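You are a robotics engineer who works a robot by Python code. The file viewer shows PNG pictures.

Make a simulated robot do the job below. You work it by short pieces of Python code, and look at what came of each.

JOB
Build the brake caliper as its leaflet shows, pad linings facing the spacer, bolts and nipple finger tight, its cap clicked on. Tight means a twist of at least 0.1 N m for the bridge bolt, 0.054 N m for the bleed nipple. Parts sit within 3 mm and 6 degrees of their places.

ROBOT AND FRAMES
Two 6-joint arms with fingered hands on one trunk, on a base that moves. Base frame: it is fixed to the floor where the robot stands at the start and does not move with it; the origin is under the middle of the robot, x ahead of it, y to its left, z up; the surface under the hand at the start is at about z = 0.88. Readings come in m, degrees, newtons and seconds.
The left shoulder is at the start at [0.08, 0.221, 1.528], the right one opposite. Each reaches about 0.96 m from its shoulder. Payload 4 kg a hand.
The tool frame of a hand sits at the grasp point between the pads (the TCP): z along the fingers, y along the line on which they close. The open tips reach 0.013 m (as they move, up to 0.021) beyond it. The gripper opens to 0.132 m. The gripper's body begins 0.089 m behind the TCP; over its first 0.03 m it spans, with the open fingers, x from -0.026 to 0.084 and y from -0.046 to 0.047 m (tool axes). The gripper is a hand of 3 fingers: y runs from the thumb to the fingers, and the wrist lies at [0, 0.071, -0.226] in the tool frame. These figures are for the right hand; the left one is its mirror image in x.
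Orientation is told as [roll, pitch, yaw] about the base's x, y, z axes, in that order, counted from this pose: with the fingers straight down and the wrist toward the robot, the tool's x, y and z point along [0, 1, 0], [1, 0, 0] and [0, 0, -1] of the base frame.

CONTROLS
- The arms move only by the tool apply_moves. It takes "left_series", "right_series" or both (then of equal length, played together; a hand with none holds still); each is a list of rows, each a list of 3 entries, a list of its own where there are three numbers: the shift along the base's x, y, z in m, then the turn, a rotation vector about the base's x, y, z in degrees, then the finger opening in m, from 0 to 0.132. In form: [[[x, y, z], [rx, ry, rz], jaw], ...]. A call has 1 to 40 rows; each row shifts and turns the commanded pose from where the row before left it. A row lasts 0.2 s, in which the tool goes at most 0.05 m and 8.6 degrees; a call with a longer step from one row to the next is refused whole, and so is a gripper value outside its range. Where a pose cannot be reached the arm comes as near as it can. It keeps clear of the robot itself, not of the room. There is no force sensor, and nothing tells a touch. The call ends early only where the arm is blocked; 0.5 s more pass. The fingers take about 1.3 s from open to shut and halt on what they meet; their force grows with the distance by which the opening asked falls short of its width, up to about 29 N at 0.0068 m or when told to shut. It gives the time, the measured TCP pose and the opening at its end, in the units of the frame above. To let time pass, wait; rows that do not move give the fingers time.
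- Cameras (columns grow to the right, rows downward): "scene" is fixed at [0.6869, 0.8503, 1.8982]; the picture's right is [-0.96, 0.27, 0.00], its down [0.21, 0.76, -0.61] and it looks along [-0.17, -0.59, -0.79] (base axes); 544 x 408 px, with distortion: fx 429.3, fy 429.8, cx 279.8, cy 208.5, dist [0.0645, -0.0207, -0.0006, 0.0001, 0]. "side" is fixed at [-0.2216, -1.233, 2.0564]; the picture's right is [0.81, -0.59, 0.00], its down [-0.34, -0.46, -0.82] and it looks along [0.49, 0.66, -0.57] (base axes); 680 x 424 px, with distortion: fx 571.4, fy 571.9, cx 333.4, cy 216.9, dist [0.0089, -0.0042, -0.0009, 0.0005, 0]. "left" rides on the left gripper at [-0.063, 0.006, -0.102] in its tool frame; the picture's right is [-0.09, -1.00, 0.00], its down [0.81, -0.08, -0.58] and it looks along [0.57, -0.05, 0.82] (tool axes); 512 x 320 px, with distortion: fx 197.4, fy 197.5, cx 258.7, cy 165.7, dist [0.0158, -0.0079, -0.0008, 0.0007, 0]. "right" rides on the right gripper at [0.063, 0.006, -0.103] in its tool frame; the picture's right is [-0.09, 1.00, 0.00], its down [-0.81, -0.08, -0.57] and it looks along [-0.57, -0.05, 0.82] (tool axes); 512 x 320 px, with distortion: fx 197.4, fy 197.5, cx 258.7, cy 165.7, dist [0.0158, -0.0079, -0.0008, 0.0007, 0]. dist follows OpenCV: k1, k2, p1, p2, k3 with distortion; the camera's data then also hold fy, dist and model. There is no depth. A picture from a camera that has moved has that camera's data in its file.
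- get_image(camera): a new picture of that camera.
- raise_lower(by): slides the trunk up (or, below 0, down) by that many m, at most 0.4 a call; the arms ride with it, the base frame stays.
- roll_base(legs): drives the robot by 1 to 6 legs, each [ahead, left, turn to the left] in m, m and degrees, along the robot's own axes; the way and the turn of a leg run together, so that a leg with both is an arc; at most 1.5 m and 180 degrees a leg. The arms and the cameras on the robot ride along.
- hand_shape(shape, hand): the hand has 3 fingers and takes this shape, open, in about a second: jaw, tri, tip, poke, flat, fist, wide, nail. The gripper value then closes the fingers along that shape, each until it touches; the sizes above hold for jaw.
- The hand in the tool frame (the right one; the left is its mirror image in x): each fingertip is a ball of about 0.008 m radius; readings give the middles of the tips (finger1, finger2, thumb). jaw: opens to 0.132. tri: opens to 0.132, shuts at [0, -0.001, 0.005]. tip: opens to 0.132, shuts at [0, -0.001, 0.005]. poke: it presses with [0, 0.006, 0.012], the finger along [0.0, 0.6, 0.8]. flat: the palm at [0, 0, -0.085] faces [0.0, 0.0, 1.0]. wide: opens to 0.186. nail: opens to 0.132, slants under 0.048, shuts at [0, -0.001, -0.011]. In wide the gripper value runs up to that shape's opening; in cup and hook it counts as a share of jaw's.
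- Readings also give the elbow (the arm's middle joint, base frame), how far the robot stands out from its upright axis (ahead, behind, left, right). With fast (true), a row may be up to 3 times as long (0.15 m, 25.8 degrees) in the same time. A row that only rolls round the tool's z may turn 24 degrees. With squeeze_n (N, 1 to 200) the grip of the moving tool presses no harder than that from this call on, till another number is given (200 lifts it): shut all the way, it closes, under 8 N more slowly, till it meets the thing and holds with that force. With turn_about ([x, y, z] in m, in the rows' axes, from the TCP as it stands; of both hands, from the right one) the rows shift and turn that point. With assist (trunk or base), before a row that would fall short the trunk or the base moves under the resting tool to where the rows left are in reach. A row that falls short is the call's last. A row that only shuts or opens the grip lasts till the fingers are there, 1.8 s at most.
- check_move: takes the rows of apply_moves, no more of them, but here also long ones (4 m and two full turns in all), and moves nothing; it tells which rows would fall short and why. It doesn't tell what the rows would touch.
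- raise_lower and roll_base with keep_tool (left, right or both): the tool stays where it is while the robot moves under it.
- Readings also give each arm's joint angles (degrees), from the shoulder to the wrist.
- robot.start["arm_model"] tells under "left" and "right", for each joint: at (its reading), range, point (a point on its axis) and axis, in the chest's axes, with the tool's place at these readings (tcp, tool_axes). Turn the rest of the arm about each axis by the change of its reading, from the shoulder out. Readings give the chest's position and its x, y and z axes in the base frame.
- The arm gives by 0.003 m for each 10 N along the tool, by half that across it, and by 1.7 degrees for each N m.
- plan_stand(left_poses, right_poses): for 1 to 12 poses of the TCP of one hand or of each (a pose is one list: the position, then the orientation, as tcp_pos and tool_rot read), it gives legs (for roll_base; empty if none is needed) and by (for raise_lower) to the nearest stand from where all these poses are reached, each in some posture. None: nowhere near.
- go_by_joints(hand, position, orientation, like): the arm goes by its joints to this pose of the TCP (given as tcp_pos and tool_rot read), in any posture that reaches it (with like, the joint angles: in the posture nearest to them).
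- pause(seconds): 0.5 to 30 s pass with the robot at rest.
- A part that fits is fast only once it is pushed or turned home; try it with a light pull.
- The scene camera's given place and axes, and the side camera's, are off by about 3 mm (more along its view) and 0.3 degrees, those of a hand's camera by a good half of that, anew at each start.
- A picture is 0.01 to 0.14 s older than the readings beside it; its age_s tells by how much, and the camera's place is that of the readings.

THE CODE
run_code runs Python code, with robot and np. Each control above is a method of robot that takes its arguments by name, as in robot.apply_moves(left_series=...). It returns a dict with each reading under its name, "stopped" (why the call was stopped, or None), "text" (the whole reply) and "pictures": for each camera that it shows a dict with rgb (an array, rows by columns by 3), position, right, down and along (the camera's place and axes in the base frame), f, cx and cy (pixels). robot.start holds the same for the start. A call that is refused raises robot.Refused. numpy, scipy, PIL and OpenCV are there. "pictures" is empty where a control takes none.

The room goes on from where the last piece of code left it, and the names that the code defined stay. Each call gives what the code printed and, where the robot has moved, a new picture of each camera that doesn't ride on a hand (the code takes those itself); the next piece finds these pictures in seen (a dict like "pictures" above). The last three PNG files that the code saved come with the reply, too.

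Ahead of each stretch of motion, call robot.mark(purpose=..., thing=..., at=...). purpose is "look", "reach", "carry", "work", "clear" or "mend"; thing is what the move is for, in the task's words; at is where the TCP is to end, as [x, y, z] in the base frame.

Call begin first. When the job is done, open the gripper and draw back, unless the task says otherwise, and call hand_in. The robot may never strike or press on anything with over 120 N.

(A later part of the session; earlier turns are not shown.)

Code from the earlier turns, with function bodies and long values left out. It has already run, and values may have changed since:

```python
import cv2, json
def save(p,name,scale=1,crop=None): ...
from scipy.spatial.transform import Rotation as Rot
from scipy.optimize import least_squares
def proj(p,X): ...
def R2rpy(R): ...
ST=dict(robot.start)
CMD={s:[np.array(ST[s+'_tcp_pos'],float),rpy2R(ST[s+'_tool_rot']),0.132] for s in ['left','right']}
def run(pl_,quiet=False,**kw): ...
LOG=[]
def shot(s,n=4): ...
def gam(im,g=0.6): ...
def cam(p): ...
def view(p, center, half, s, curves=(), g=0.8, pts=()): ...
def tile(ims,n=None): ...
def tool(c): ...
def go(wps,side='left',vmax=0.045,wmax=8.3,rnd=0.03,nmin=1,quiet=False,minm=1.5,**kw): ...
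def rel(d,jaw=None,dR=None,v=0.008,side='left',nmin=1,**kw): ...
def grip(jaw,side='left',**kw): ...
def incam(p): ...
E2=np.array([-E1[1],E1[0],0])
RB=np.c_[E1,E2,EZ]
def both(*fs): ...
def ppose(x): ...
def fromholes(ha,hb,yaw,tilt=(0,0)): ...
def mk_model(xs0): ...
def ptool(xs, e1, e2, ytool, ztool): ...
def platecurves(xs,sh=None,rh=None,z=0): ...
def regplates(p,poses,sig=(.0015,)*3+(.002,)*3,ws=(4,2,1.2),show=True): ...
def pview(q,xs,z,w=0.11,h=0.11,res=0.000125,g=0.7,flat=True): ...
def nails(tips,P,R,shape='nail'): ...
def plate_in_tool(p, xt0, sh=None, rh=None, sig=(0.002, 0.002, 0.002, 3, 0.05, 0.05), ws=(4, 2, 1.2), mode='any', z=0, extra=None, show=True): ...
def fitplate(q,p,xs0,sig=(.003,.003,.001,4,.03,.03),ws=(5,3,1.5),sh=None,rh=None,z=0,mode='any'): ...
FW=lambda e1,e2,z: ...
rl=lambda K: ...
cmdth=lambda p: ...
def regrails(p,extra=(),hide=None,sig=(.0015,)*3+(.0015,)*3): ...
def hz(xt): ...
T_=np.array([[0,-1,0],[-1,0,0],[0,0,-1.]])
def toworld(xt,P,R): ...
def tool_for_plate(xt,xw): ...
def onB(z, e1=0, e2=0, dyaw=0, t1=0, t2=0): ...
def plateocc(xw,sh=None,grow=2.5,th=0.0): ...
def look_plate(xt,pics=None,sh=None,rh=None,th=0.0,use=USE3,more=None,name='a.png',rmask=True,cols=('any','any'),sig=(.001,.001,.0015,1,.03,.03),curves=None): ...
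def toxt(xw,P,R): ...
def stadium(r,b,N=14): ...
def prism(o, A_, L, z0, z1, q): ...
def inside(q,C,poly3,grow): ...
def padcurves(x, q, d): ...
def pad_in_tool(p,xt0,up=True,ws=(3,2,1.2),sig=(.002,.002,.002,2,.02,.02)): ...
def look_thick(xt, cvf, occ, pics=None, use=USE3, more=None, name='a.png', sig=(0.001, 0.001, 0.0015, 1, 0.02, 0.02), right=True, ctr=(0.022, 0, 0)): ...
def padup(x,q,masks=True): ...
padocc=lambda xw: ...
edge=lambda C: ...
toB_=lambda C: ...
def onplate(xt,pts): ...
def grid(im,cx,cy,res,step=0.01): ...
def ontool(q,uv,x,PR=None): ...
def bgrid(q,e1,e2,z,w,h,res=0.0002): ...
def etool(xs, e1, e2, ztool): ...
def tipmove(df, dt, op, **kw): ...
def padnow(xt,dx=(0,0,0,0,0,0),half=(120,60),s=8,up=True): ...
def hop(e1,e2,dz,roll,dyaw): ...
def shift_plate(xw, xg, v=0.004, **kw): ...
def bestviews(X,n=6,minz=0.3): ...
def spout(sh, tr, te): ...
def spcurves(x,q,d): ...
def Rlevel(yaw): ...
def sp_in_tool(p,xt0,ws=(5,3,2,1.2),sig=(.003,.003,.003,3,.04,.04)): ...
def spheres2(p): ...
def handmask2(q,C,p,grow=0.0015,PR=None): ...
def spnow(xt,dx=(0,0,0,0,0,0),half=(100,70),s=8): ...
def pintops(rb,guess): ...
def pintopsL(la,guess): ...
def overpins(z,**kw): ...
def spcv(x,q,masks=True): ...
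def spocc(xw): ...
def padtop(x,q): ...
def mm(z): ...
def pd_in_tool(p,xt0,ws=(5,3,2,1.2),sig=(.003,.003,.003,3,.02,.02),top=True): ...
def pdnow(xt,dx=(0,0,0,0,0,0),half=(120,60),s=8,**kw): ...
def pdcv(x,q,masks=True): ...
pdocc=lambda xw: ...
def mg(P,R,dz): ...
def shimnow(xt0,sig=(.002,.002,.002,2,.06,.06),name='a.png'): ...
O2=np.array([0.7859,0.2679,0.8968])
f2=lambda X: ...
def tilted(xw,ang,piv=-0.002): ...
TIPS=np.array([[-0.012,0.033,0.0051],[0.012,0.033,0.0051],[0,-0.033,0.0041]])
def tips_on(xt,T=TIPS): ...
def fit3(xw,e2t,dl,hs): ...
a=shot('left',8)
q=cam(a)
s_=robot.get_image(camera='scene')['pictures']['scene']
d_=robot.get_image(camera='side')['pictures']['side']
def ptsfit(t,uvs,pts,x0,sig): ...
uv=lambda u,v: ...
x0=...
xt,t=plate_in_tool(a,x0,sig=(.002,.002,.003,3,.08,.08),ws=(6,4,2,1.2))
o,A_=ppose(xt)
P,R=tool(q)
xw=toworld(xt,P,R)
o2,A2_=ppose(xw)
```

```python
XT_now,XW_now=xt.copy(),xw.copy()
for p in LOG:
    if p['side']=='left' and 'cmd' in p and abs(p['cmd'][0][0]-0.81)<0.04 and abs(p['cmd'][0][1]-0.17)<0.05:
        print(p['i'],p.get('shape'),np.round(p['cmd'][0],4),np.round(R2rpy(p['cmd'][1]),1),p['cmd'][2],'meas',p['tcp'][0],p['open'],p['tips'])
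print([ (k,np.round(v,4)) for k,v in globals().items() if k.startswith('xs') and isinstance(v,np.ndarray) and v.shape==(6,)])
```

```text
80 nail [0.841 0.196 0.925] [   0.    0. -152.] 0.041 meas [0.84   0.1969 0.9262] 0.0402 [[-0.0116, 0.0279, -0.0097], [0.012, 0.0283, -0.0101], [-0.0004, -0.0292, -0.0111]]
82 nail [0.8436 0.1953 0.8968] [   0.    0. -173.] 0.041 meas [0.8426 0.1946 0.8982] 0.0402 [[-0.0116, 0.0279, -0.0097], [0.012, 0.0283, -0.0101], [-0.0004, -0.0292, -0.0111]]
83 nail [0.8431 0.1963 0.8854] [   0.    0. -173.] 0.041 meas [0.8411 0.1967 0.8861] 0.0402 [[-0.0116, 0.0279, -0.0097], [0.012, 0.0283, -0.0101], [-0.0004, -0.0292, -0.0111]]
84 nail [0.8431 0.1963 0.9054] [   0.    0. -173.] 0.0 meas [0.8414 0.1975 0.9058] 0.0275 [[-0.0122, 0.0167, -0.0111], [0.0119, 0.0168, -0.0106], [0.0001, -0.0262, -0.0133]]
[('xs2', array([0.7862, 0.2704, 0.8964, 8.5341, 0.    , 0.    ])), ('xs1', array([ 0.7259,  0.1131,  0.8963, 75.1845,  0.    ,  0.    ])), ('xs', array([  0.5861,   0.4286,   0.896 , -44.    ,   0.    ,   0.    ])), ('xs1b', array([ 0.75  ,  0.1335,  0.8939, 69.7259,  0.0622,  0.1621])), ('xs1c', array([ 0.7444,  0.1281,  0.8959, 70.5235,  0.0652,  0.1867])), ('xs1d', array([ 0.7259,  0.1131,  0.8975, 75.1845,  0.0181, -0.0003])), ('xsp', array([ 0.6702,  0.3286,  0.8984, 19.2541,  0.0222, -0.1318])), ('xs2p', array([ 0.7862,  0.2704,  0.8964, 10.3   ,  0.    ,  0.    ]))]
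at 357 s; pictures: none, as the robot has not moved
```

```python
for p in LOG[84:112]:
    if p['side']=='left': print(p['i'],p.get('shape'),np.round(p['cmd'][0],4),np.round(R2rpy(p['cmd'][1]),1),p['cmd'][2],'meas',p['tcp'][0],p['open'],p['tips'])
idx=[p['i'] for p in LOG[84:104] if p['side']=='left']
ims=[cv2.putText(cv2.resize(gam(LOG[i]['rgb'],0.8)[40:260,130:390],None,fx=1.5,fy=1.5),str(i),(5,20),0,.7,(255,255,0),2) for i in idx[:15]]
while len(ims)%5: ims.append(ims[0]*0)
save(np.vstack([np.hstack(ims[i:i+5]) for i in range(0,len(ims),5)]),'a.png')
```

```text
84 nail [0.8431 0.1963 0.9054] [   0.    0. -173.] 0.0 meas [0.8414 0.1975 0.9058] 0.0275 [[-0.0122, 0.0167, -0.0111], [0.0119, 0.0168, -0.0106], [0.0001, -0.0262, -0.0133]]
85 nail [ 0.5857 -0.087   0.9396] [   0.7    3.2 -155. ] 0 meas [ 0.5845 -0.0888  0.9408] 0.0269 [[-0.0122, 0.0167, -0.0111], [0.0119, 0.0168, -0.0106], [0.0001, -0.0262, -0.0133]]
87 nail [ 0.589  -0.0865  0.935 ] [   0.7    3.2 -155. ] 0 meas [ 0.5874 -0.0872  0.9368] 0.0269 [[-0.0122, 0.0167, -0.0111], [0.0119, 0.0168, -0.0106], [0.0001, -0.0262, -0.0133]]
89 nail [ 0.5891 -0.0869  0.9282] [   0.7    3.2 -155. ] 0 meas [ 0.5866 -0.0856  0.9294] 0.027 [[-0.012, 0.0177, -0.0096], [0.012, 0.0181, -0.0101], [0.0009, -0.025, -0.012]]
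92 nail [ 0.5891 -0.0869  0.9282] [   0.7    3.2 -155. ] 0.037 meas [ 0.587  -0.0852  0.929 ] 0.0369 [[-0.0117, 0.0255, -0.0105], [0.0114, 0.0272, -0.0096], [0.0001, -0.0281, -0.0121]]
93 jaw [0.5848 0.2333 0.9851] [   0.    0. -140.] 0.132 meas [0.5816 0.2328 0.9847] 0.1304 [[-0.0125, 0.0714, 0.0056], [0.0119, 0.0705, 0.0062], [0.0, -0.0742, 0.0044]]
95 jaw [0.619  0.2588 0.9399] [   0.    0. -140.] 0.022 meas [0.6172 0.2585 0.9416] 0.0224 [[-0.0117, 0.0186, 0.0052], [0.0123, 0.0191, 0.0044], [0.0002, -0.0183, 0.0028]]
96 jaw [0.6183 0.2581 0.9374] [   0.    0. -140.] 0 meas [0.6176 0.2587 0.9391] 0.0004 [[-0.0121, 0.0076, 0.005], [0.0118, 0.004, 0.0037], [0.0002, -0.0074, 0.003]]
97 jaw [0.6183 0.2581 0.9494] [   0.    0. -140.] 0 meas [0.6169 0.2591 0.9517] 0.0004 [[-0.0121, 0.0076, 0.005], [0.012, 0.0038, 0.0031], [0.0002, -0.0074, 0.003]]
98 jaw [0.6183 0.2581 0.9634] [   0.    0. -140.] 0 meas [0.6162 0.2582 0.965 ] 0.0004 [[-0.0121, 0.0076, 0.005], [0.012, 0.0038, 0.0031], [0.0002, -0.0074, 0.003]]
100 jaw [0.6183 0.2581 0.9634] [   0.    0. -140.] 0 meas [0.6162 0.2582 0.965 ] 0.0004 [[-0.0121, 0.0076, 0.005], [0.012, 0.0038, 0.0031], [0.0002, -0.0074, 0.003]]
101 jaw [ 0.6169 -0.0511  0.9895] [  -1.8   -4.  -164.9] 0 meas [ 0.6147 -0.0518  0.9915] 0.0004 [[-0.0117, 0.0067, 0.0052], [0.0124, 0.0037, 0.0031], [0.0009, -0.0072, 0.0048]]
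103 jaw [ 0.6187 -0.0508  0.9809] [   0.9   -1.8 -165.1] 0 meas [ 0.6174 -0.0505  0.983 ] 0.0004 [[-0.0117, 0.0067, 0.0052], [0.0124, 0.0037, 0.0031], [0.0009, -0.0072, 0.0048]]
105 jaw [ 0.6178 -0.0513  0.9739] [   0.9   -1.8 -165.1] 0 meas [ 0.6151 -0.0517  0.9751] 0.0004 [[-0.0117, 0.0067, 0.0052], [0.0124, 0.0037, 0.0031], [0.0009, -0.0072, 0.0048]]
107 jaw [ 0.6187 -0.0516  0.9659] [   0.9   -1.8 -165.1] 0 meas [ 0.617  -0.0513  0.9676] 0.0004 [[-0.0117, 0.0067, 0.0052], [0.0124, 0.0037, 0.0031], [0.0009, -0.0072, 0.0048]]
109 jaw [ 0.6187 -0.0516  0.9619] [   0.9   -1.8 -165.1] 0 meas [ 0.6157 -0.0517  0.9659] 0.0004 [[-0.0115, 0.0057, 0.0043], [0.0124, 0.0037, 0.0031], [0.0009, -0.0072, 0.0048]]
111 jaw [ 0.6187 -0.0516  0.9584] [   0.9   -1.8 -165.1] 0 meas [ 0.6135 -0.0543  0.9614] 0.0004 [[-0.0118, 0.0028, 0.002], [0.0117, 0.0025, 0.0019], [0.0003, 0.0035, -0.0011]]
at 357 s; pictures: a.png
```

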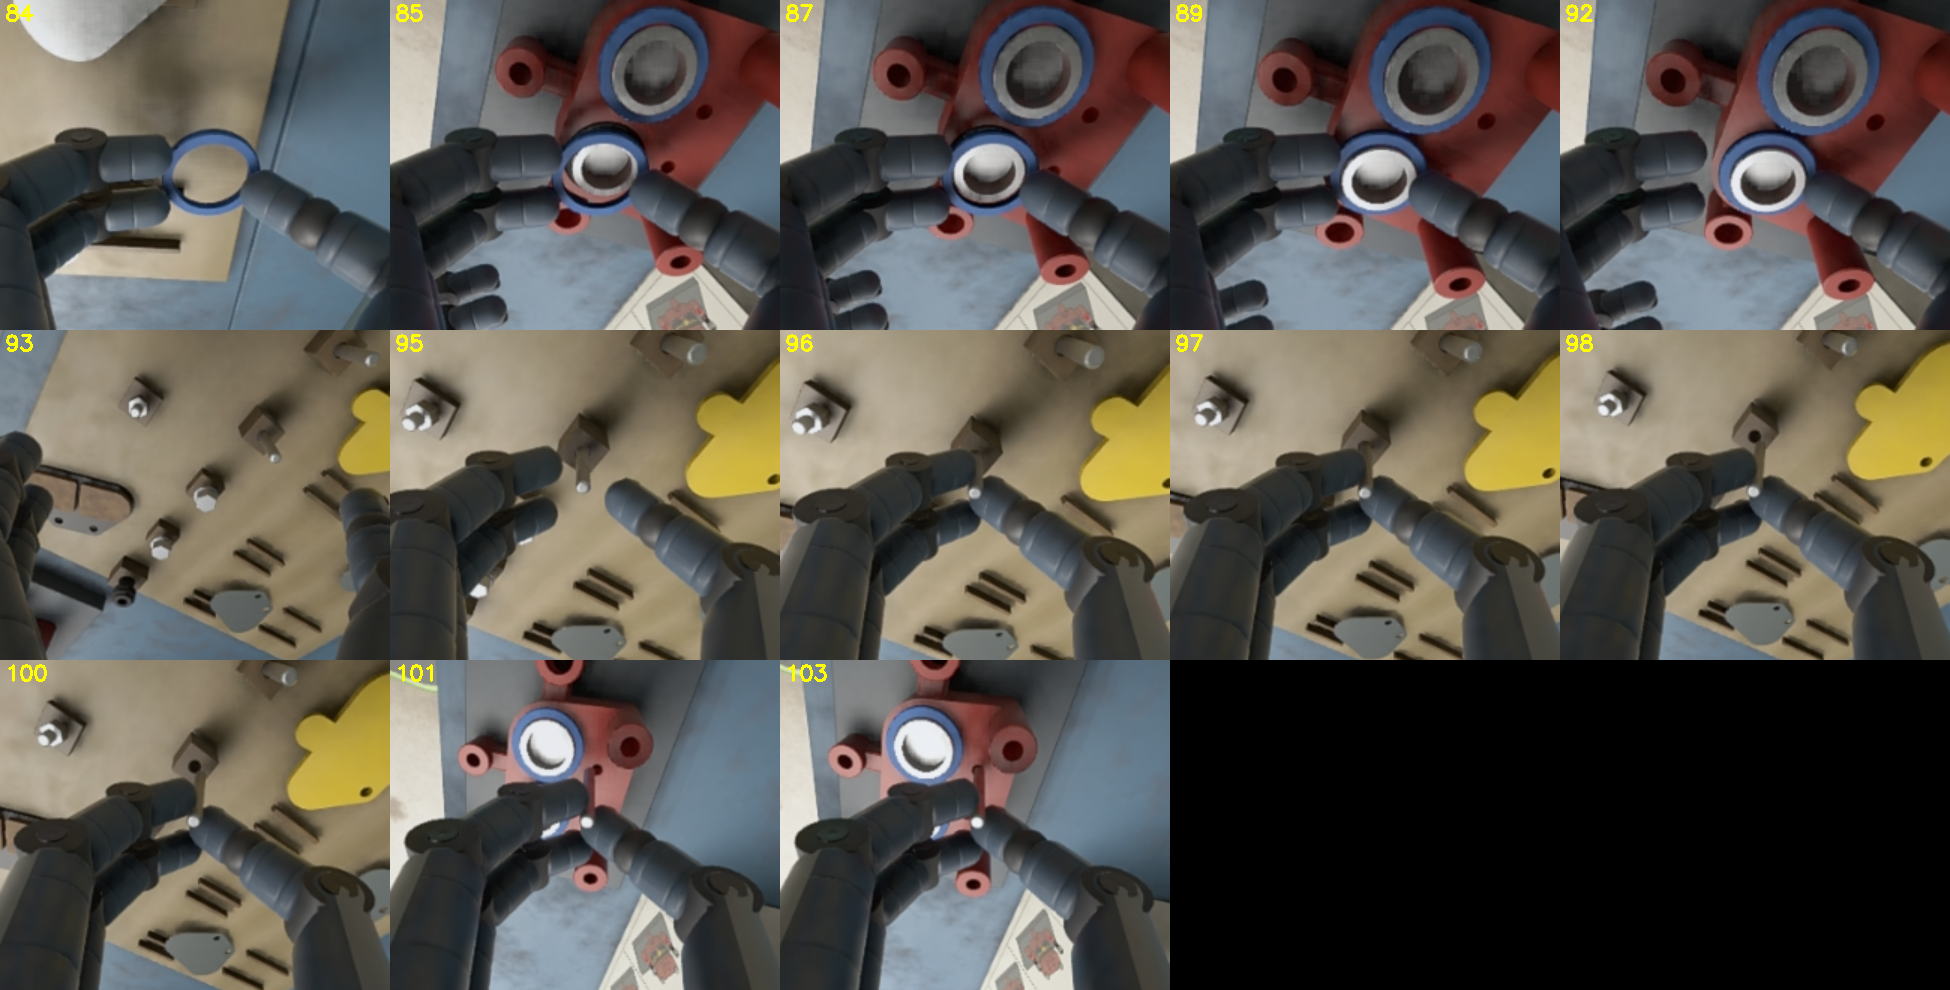

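```python
idx=[p['i'] for p in LOG[112:175] if p['side']=='left' and abs(p['cmd'][0][0]-0.74)<0.05 and abs(p['cmd'][0][1]-0.13)<0.05]
idx+= [i for i in range(idx[-1]+1,idx[-1]+12) if LOG[i]['side']=='left'][:5]
for i in idx:
    p=LOG[i]; print(p['i'],p.get('shape'),np.round(p['cmd'][0],4),np.round(R2rpy(p['cmd'][1]),1),p['cmd'][2],'meas',p['tcp'][0],p['open'],p['tips'])
ims=[cv2.putText(cv2.resize(gam(LOG[i]['rgb'],0.8)[40:260,130:390],None,fx=1.5,fy=1.5),str(i),(5,20),0,.7,(255,255,0),2) for i in idx[:20]]
while len(ims)%5: ims.append(ims[0]*0)
save(np.vstack([np.hstack(ims[i:i+5]) for i in range(0,len(ims),5)]),'a.png')
```

```text
127 nail [0.7606 0.1385 0.9421] [  -7.3   -5.9 -107.9] 0.132 meas [0.7586 0.1375 0.9417] 0.1306 [[-0.0118, 0.0741, 0.0053], [0.0118, 0.0733, 0.0059], [-0.0006, -0.0751, 0.0045]]
129 nail [0.7536 0.1399 0.8959] [  -7.4   -5.9 -108.2] 0.046 meas [0.7518 0.1402 0.8972] 0.0414 [[-0.0123, 0.0301, -0.0098], [0.0116, 0.0306, -0.0107], [-0.0005, -0.0307, -0.0105]]
130 nail [0.7518 0.1377 0.8882] [  -7.4   -5.9 -108.2] 0.046 meas [0.75   0.1383 0.8906] 0.0465 [[-0.0125, 0.0316, -0.0111], [0.0124, 0.0309, -0.0112], [0.0001, -0.0324, -0.012]]
131 nail [0.7518 0.1377 0.8882] [  -7.4   -5.9 -108.2] 0 meas [0.7505 0.1384 0.8907] 0.0396 [[-0.0118, 0.0284, -0.0103], [0.0118, 0.0269, -0.0113], [-0.001, -0.0285, -0.0123]]
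132 nail [0.7518 0.1377 0.9062] [  -7.4   -5.9 -108.2] 0 meas [0.7506 0.1375 0.9073] 0.0274 [[-0.0126, 0.0221, -0.0105], [0.0123, 0.022, -0.0107], [0.0006, -0.0227, -0.0126]]
133 nail [0.7518 0.1377 0.9062] [  -7.4   -5.9 -108.2] 0 meas [0.7506 0.1375 0.9073] 0.0274 [[-0.0126, 0.0221, -0.0105], [0.0123, 0.022, -0.0107], [0.0006, -0.0227, -0.0126]]
137 jaw [0.7332 0.1213 0.9058] [   0.     0.  -104.8] 0.066 meas [0.7325 0.1232 0.9073] 0.0657 [[-0.0114, 0.0408, 0.0053], [0.0115, 0.0411, 0.0056], [0.0001, -0.0421, 0.0042]]
138 jaw [0.7329 0.1202 0.899 ] [   0.     0.  -104.8] 0.066 meas [0.7303 0.1205 0.9011] 0.0653 [[-0.0114, 0.0408, 0.0053], [0.0115, 0.0411, 0.0056], [0.0001, -0.0421, 0.0042]]
139 jaw [0.7329 0.1202 0.899 ] [   0.     0.  -104.8] 0 meas [0.73   0.1207 0.9011] 0.0518 [[-0.012, 0.0334, 0.0052], [0.0119, 0.0349, 0.0056], [-0.0001, -0.0345, 0.0038]]
140 jaw [0.7329 0.1202 0.905 ] [   0.     0.  -104.8] 0 meas [0.7305 0.1201 0.9067] 0.0409 [[-0.0114, 0.0282, 0.0047], [0.0115, 0.0289, 0.0053], [0.0002, -0.0288, 0.0034]]
141 jaw [0.7329 0.1202 0.905 ] [   0.     0.  -104.8] 0 meas [0.7305 0.1201 0.9067] 0.0409 [[-0.0114, 0.0282, 0.0047], [0.0115, 0.0289, 0.0053], [0.0002, -0.0288, 0.0034]]
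143 jaw [0.7316 0.1153 0.91  ] [   0.     0.  -104.8] 0 meas [0.7299 0.116  0.9108] 0.0405 [[-0.0121, 0.0294, 0.0057], [0.0115, 0.0289, 0.0053], [-0.0003, -0.0281, 0.0036]]
144 jaw [0.7316 0.1153 0.91  ] [   0.     0.  -104.8] 0 meas [0.73   0.1159 0.9109] 0.0405 [[-0.0121, 0.0294, 0.0057], [0.0115, 0.0289, 0.0053], [-0.0003, -0.0281, 0.0036]]
145 jaw [ 0.5941 -0.0652  0.9887] [  -1.9   10.2 -171.5] 0 meas [ 0.5923 -0.0656  0.9898] 0.0402 [[-0.0121, 0.0294, 0.0057], [0.0115, 0.0289, 0.0053], [-0.0003, -0.0281, 0.0036]]
147 jaw [ 0.5965 -0.0656  0.9829] [  -1.9   10.2 -171.5] 0 meas [ 0.5939 -0.065   0.9835] 0.0402 [[-0.0121, 0.0294, 0.0057], [0.0115, 0.0289, 0.0053], [-0.0003, -0.0281, 0.0036]]
149 jaw [ 0.5966 -0.0655  0.9769] [  -1.9   10.2 -171.5] 0 meas [ 0.5927 -0.0652  0.9794] 0.0402 [[-0.0121, 0.0294, 0.0057], [0.0115, 0.0289, 0.0053], [-0.0003, -0.0281, 0.0036]]
151 jaw [ 0.5971 -0.065   0.9479] [  -1.9   10.2 -171.5] 0 meas [ 0.5941 -0.0658  0.9506] 0.0402 [[-0.0121, 0.0294, 0.0057], [0.0115, 0.0289, 0.0053], [-0.0003, -0.0281, 0.0036]]
153 jaw [ 0.5965 -0.0648  0.9964] [  -1.9   10.2 -171.5] 0.062 meas [ 0.5932 -0.0656  0.998 ] 0.0615 [[-0.0128, 0.0392, 0.005], [0.0114, 0.0387, 0.0054], [-0.0006, -0.0392, 0.0037]]
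at 357 s; pictures: a.png
```

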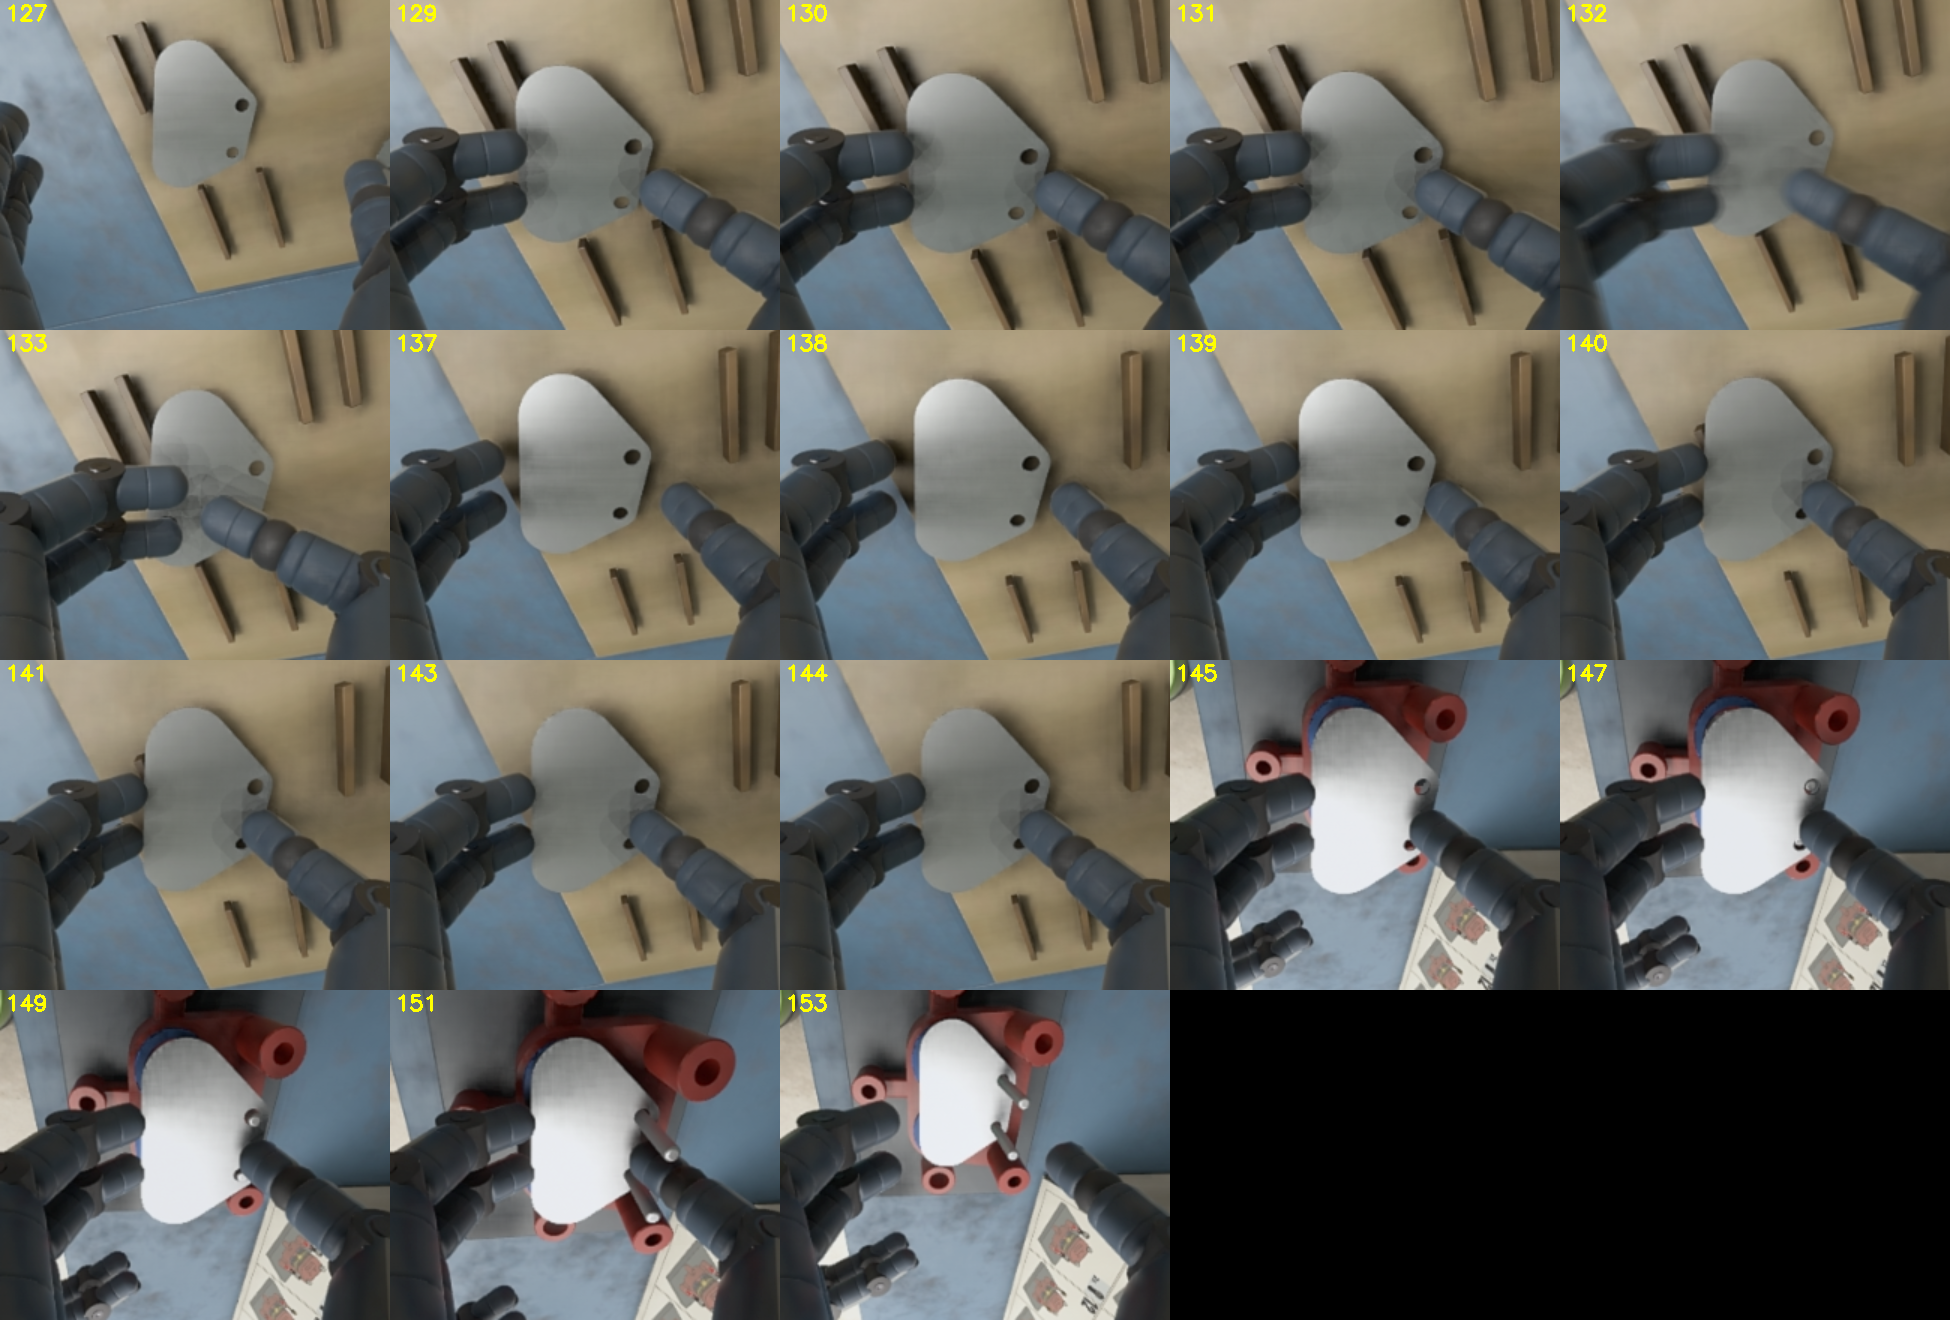

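```python
def boxd(p,lo,hi): return np.linalg.norm(np.maximum(np.maximum(np.array(lo)-p,p-np.array(hi)),0))
def interf(c,s,psi,roll,zf=10.2):
    a_=np.radians(psi); u=np.array([np.cos(a_),np.sin(a_)]); v=np.array([-u[1],u[0]]); C=np.array([c,s]); out=[]
    for pos,z,r in ((C-34*u+12*v,zf,8),(C-34*u-12*v,zf+24*np.sin(np.radians(roll)),8),(C+34.6*u,max(11.3,zf+1+6*np.sin(np.radians(roll))),9)):
        p=np.r_[pos,z]; out.append(r-min(boxd(p,[-15.2,13.8,0],[41,17.5,8]),boxd(p,[-15.2,-22.7,0],[41,-19.3,8])))
    return np.array(out)
for t_ in np.linspace(0,1,12):
    s=24.5+(1.5-24.5)*t_; psi=11.2+(2-11.2)*min(1,t_*1.3); roll=5*(1-min(1,t_*1.5))
    cs=np.arange(5,20,0.25); I=np.array([interf(c,s,psi,roll).max() for c in cs]); ok=cs[I<=max(0,I.min())+0.15]
    print(round(t_,2),round(s,1),round(psi,1),'c',ok.min(),ok.max(),'min interf',I.min().round(2))
```

```text
0.0 24.5 11.2 c 5.0 19.75 min interf -5.22
0.09 22.4 10.1 c 5.0 19.75 min interf -3.27
0.18 20.3 9.0 c 5.0 19.75 min interf -2.98
0.27 18.2 7.9 c 12.75 19.75 min interf -1.56
0.36 16.1 6.9 c 14.5 16.0 min interf -0.45
0.45 14.0 5.8 c 14.5 14.75 min interf 0.39
0.55 12.0 4.7 c 13.75 14.0 min interf 0.91
0.64 9.9 3.6 c 13.25 13.5 min interf 1.25
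0.73 7.8 2.5 c 12.25 12.5 min interf 0.82
0.82 5.7 2.0 c 11.0 11.5 min interf -0.05
0.91 3.6 2.0 c 5.0 11.5 min interf -1.23
1.0 1.5 2.0 c 5.0 11.75 min interf -2.78
at 357 s; pictures: none, as the robot has not moved
```

```python
def pose3(c,s,psi,hs,zm):
    a_=np.radians(psi); u=np.array([np.cos(a_),np.sin(a_)]); v=np.array([-u[1],u[0]]); C=np.array([c,s])
    want=np.array([np.r_[(O2+RB@np.r_[p_*1e-3,0])[:2],zm+h*1e-3] for p_,h in zip((C-33*u+12*v,C-33*u-12*v,C+33*u),hs)])
    Rk=Rot.align_vectors(want-want.mean(0),TIPS-TIPS.mean(0))[0].as_matrix(); return want.mean(0)-Rk@TIPS.mean(0),Rk
P,R=tool(q); print('now heights',((P+TIPS@R.T)[:,2]-0.8877)*1e3,[f2(v) for v in P+TIPS@R.T])
Pk,Rk=pose3(10.6,24.5,11.2,(10.3,12.4,11.5),0.8877); print(Pk-P,R2rpy(Rk),mg(Pk,Rk,0))
Pc,Rc,_=CMD['left']; Pc=Pc+[0,0,0.0009]; dR=Rk@R.T; dRv=Rot.from_matrix(dR).as_rotvec()
st=lambda f,up: [Pc+(Pk-P)*f+[0,0,up],Rot.from_rotvec(dRv*f).as_matrix()@Rc,0.072]
run({'left':[st(0,0.0005),st(0,0.001),st(0.05,0.0015),st(0.3,0.0015),st(0.65,0.0015),st(0.92,0.001),st(1,0)]})
xt=shimnow(toxt(XW_now,Pk,Rk),sig=(.003,.003,.001,3,.03,.03)); print(tips_on(xt))
a=LOG[-1]; q=cam(a); P,R=tool(q); xw=toworld(xt,P,R); print(xw,f2(xw[:3]))
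```

```text
now heights [10.6484 13.9124 11.5683] [array([-24. ,  12.2,   1.5]), array([-21.2, -11.4,   4.8]), array([42.9,  8. ,  2.5])]
[-0.0026  0.0199 -0.0005] [   5.001    -0.7346 -160.4887] (np.float64(10.3), [7, 39, 0, 38, -7, -37, -162])
left pos [0.7926 0.2941 0.9028] rot [5.3, -0.9, -160.3] err mm [-1.1  1.7  1.8] deg [-0.3 -0.1  0.3] open 0.0718 q [6.8, 37.3, 0.0, 40.9, -6.5, -39.0, -161.5] t 358.5
n 104 median px 0.11 sd [0.0001 0.0001 0.0004 0.2491 0.0159 0.0109]
[-0.0101  0.0059 -0.0077  1.3529  0.0217  0.059 ] front z -7.3 back z -8.5 0.0718 [[-0.0114, 0.0449, 0.0051], [0.0119, 0.0434, 0.0051], [0.0003, -0.0453, 0.0041]]
[[-22.8    6.48   2.45]
 [-23.37 -17.48   1.04]
 [ 42.85  -7.2    4.17]]
[ 0.7814  0.2958  0.8962 20.8018 -0.0161  0.155 ] [-0.4 28.2 -0.6]
at 359 s; pictures: scene, side, a.png
```

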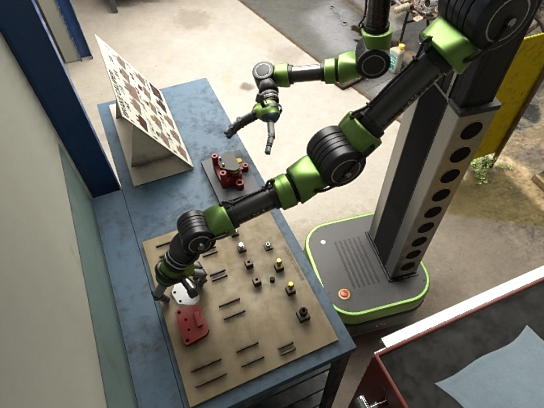

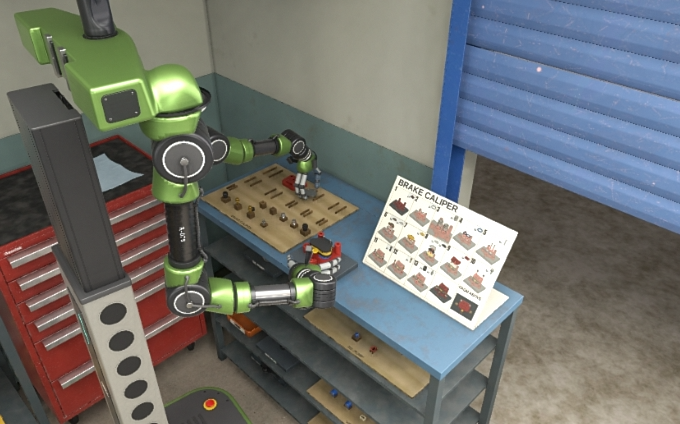

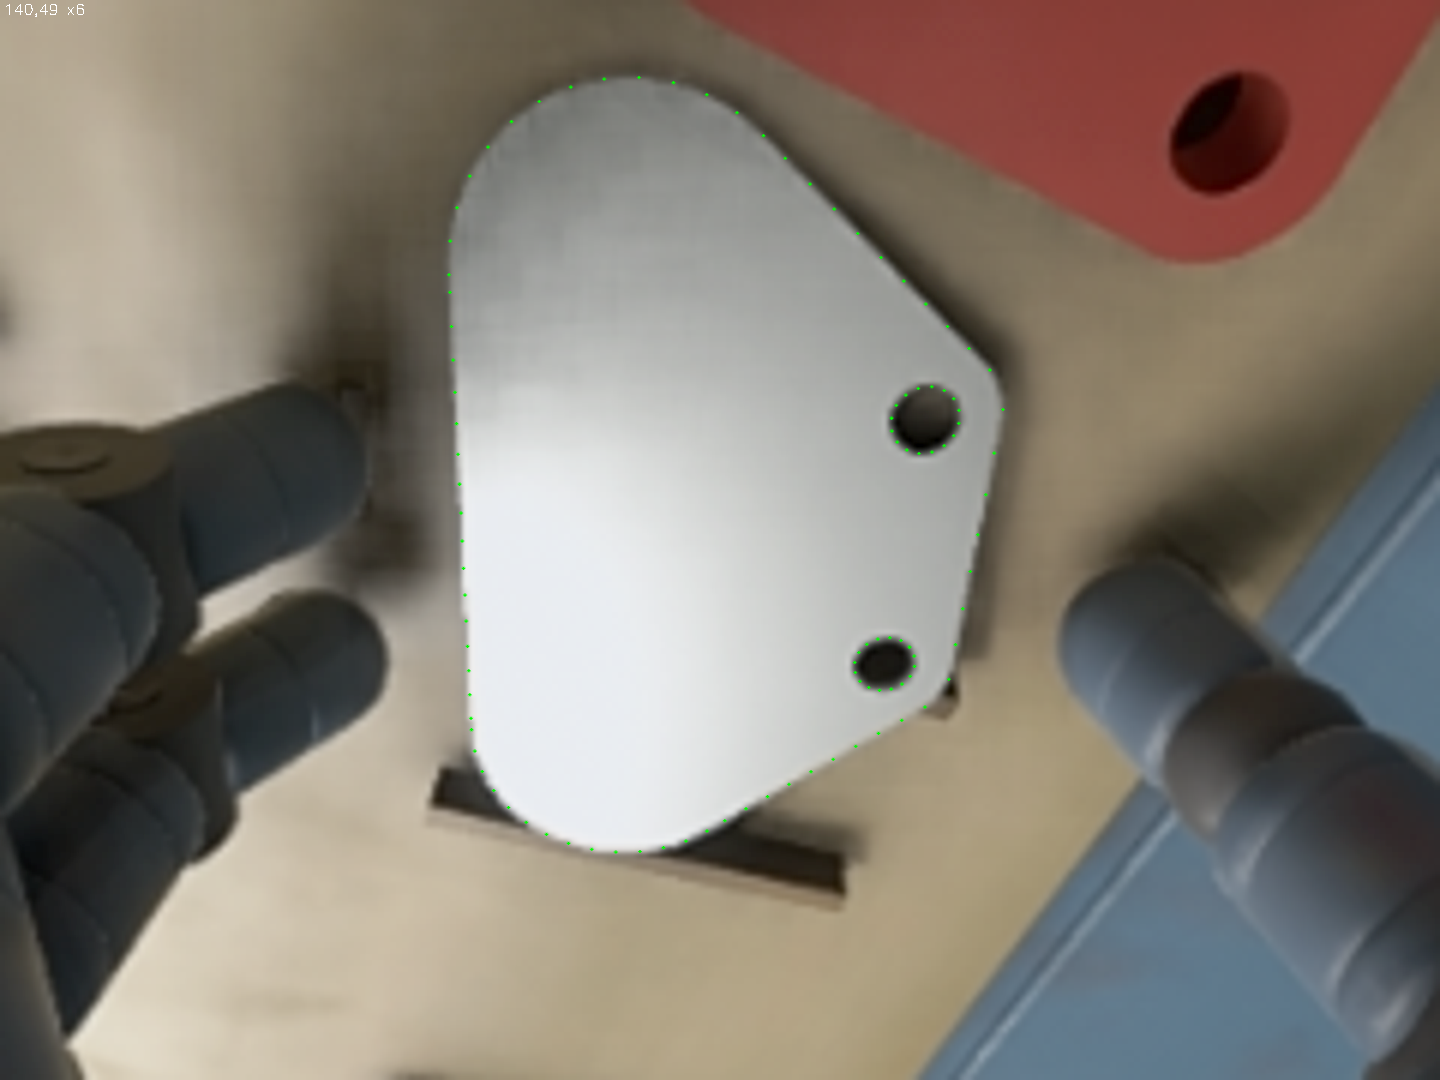

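```python
rel(0.002*E2,v=0.002)
grip(0.0,squeeze_n=2)
x0=xt.copy(); x0[1]-=0.002
xt=shimnow(x0,sig=(.003,.003,.001,3,.03,.03)); print(tips_on(xt,np.array(ST['left_fingertips'])))
a=LOG[-1]; q=cam(a); P,R=tool(q); xw=toworld(xt,P,R); print(xw,f2(xw[:3]),f2(P))
```

```text
left pos [0.7922 0.2961 0.9035] rot [5.2, -1.0, -160.3] err mm [-1.2  1.8  2.5] deg [-0.2  0.1  0.3] open 0.0719 q [7.0, 37.3, 0.0, 40.9, -6.4, -39.1, -161.8] t 359.3
opening 0.0489 [[-0.0124, 0.0326, 0.0055], [0.0121, 0.0329, 0.006], [0.0, -0.0339, 0.004]] [0.7925, 0.2952, 0.9031] t 360.5
n 91 median px 0.11 sd [0.0001 0.0001 0.0005 0.2691 0.0159 0.0116]
[-0.0096  0.0037 -0.0084  1.5374  0.0235  0.0599] front z -8.0 back z -9.3 0.0489 [[-0.0124, 0.0326, 0.0055], [0.0121, 0.0329, 0.006], [0.0, -0.0339, 0.004]]
[[-22.8    9.16   2.91]
 [-23.74 -15.25   0.94]
 [ 43.29  -5.18   5.22]]
[ 0.7813  0.2951  0.8955 21.0426 -0.0146  0.1559] [-0.6 27.6 -1.3] [ 9.5 26.7  7.3]
at 361 s; pictures: scene, side, a.png
```

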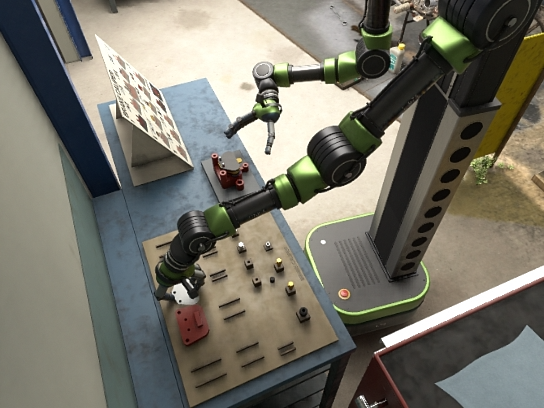

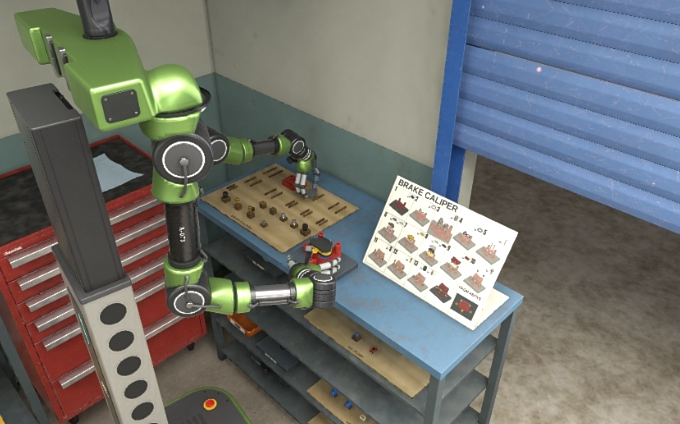

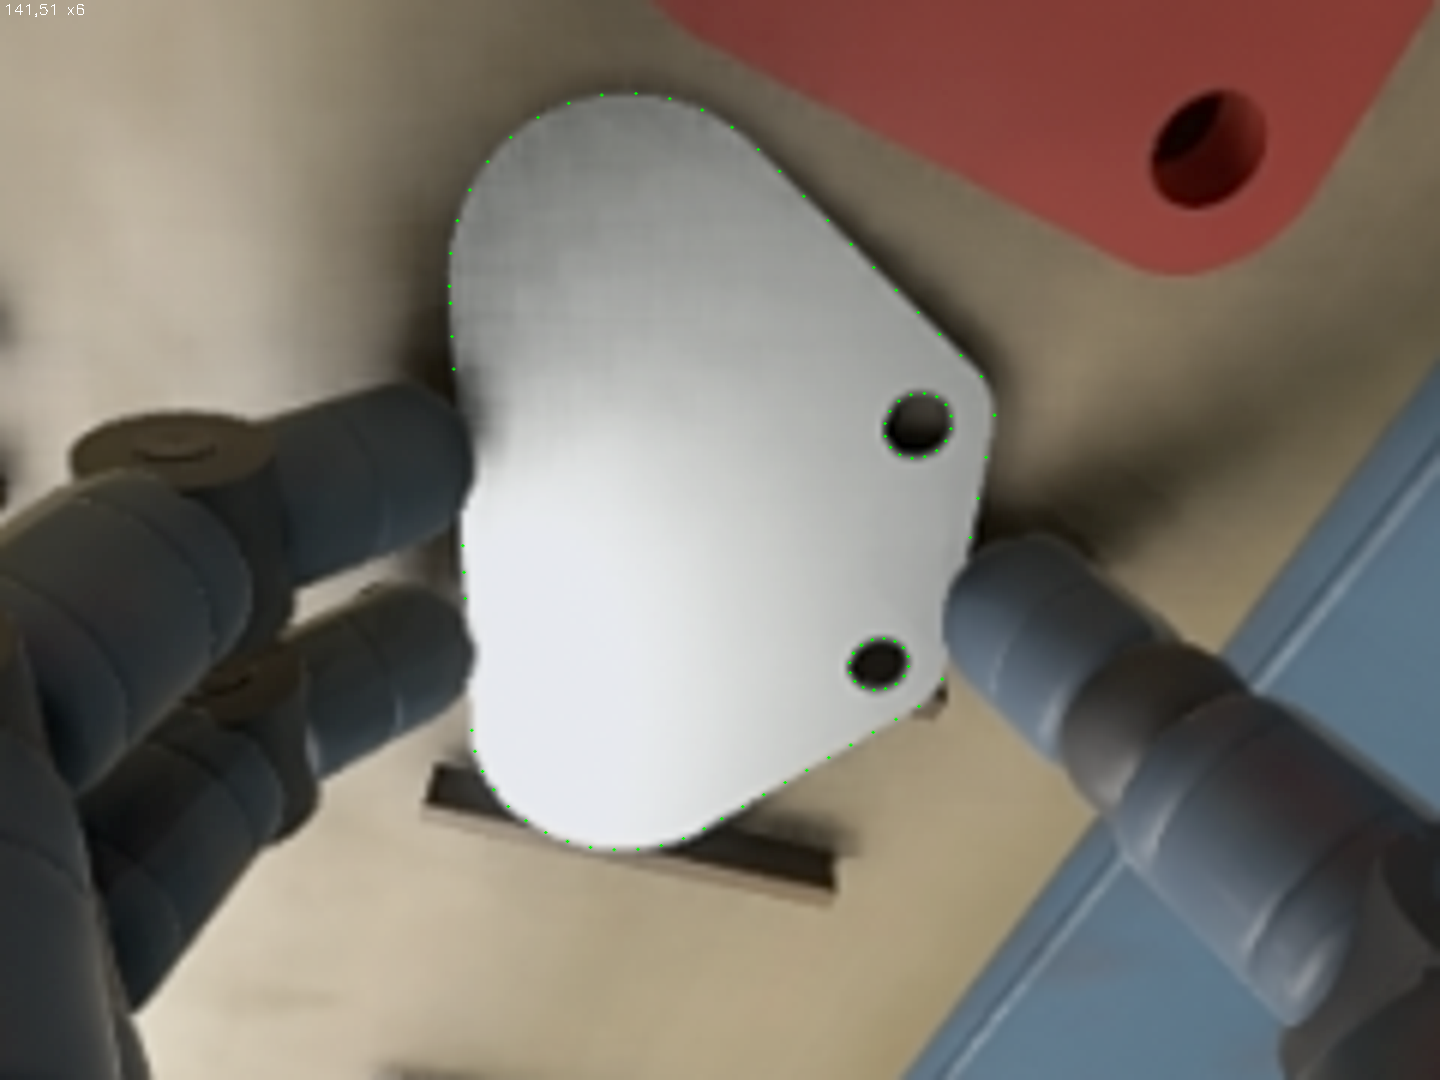

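```python
Pb,Rb=P.copy(),R.copy(); Pcb,Rcb=CMD['left'][0].copy(),CMD['left'][1].copy()
hb=((P+TIPS@R.T)[:,2]-0.8877)*1e3; print(hb)
def wp(c,s,psi,roll,v=0.004,dz=0):
    Pk,Rk=pose3(c,s,psi,(hb[0]+dz,hb[0]+dz+24*np.sin(np.radians(roll)),hb[2]+dz),0.8877); return (Pcb+(Pk-Pb),Rk@Rb.T@Rcb,0.0,v)
go([wp(12,22,9.5,4.5),wp(14.3,16.5,7,3),wp(14.5,13.5,5.6,2)],rnd=0.002,wmax=3)
xt=shimnow(xt*[1,1,0.85,1,0.5,0.8],sig=(.003,.004,.002,4,.04,.08)); print(tips_on(xt,np.array(ST['left_fingertips'])))
a=LOG[-1]; q=cam(a); P,R=tool(q); xw=toworld(xt,P,R); print(xw,f2(xw[:3]),f2(P))
```

```text
[10.7609 12.9334 11.8554]
left pos [0.7995 0.2843 0.9037] rot [2.0, -0.4, -166.1] err mm [-0.7  2.1  3.1] deg [-0.2  0.   0.1] open 0.0496 q [5.3, 39.5, 0.0, 36.9, -6.5, -37.0, -166.9] t 362.1
n 93 median px 0.11 sd [0.0001 0.0001 0.0004 0.2598 0.016  0.01  ]
[-0.0106  0.0048 -0.0068  2.5841  0.0025  0.0505] front z -6.7 back z -6.9 0.0496 [[-0.0116, 0.0349, 0.0052], [0.0121, 0.0329, 0.006], [-0.0003, -0.0334, 0.0033]]
[[-24.02   7.78   1.84]
 [-23.08 -15.91  -0.15]
 [ 43.7   -6.68   3.34]]
[ 0.7881  0.286   0.8958 16.3343 -0.0125  0.085 ] [ 4.8 17.6 -1. ] [15.8 14.   5.8]
at 362 s; pictures: scene, side, a.png
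```

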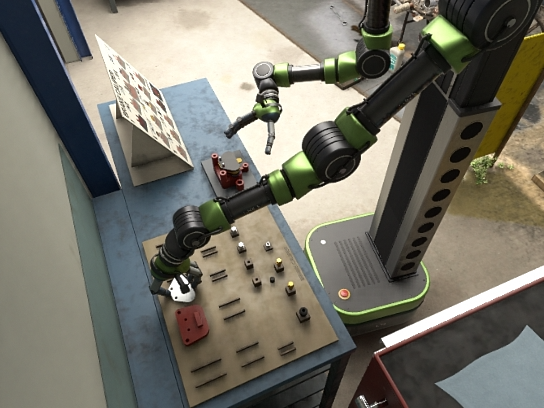

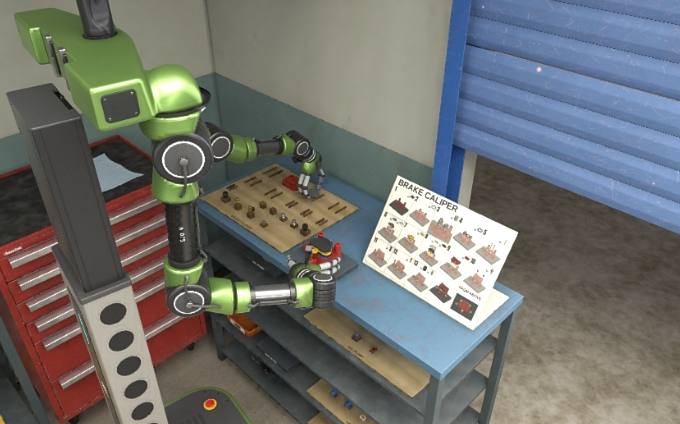

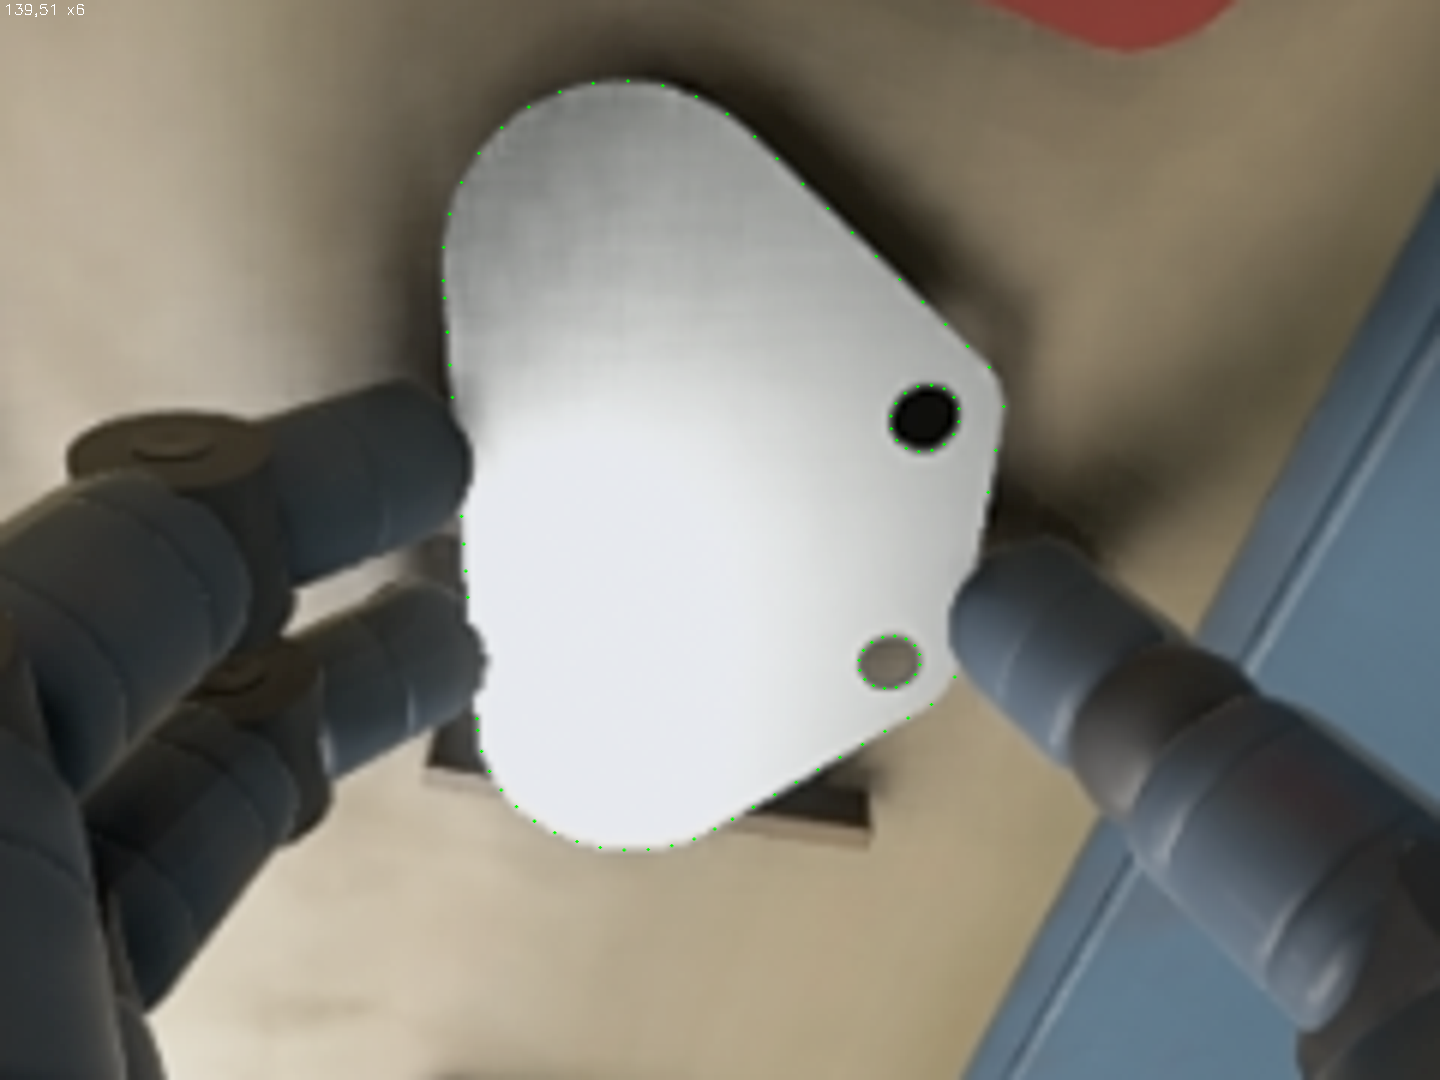

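```python
go([wp(13.2,9.9,3.8,1,dz=0.3),wp(12.0,7.3,2.8,0.3,dz=0.3),wp(10.8,4.5,2.0,0,dz=0),wp(10.2,-2.0,1.7,0,dz=-0.3)],rnd=0.002,wmax=3,minm=0.5)
xt=shimnow(xt*[1,1,1,1,0.5,0.1],sig=(.003,.004,.002,4,.04,.08)); print(tips_on(xt,np.array(ST['left_fingertips'])))
a=LOG[-1]; q=cam(a); P,R=tool(q); xw=toworld(xt,P,R); print(xw,f2(xw[:3]),f2(P))
```

```text
left pos [0.7968 0.2675 0.903 ] rot [-0.2, -0.1, -170.2] err mm [-1.5  1.4  2.9] deg [ 0.   0.2 -0.1] open 0.0491 q [3.2, 38.3, 0.0, 39.0, -7.4, -37.7, -169.2] t 363.5
n 90 median px 0.09 sd [0.0001 0.0001 0.0004 0.2359 0.0132 0.0094]
[-0.0103  0.0049 -0.0061  3.4501  0.0089  0.0031] front z -5.9 back z -6.4 0.0491 [[-0.0116, 0.0349, 0.0052], [0.0121, 0.0329, 0.006], [-0.0003, -0.0334, 0.0033]]
[[-24.19   8.12   0.71]
 [-23.61 -15.65  -0.15]
 [ 43.29  -7.28   3.18]]
[ 0.7866  0.2709  0.8967 13.328   0.0111 -0.0016] [ 1.1  2.8 -0.1] [11.5 -1.9  6. ]
at 364 s; pictures: scene, side, a.png
```

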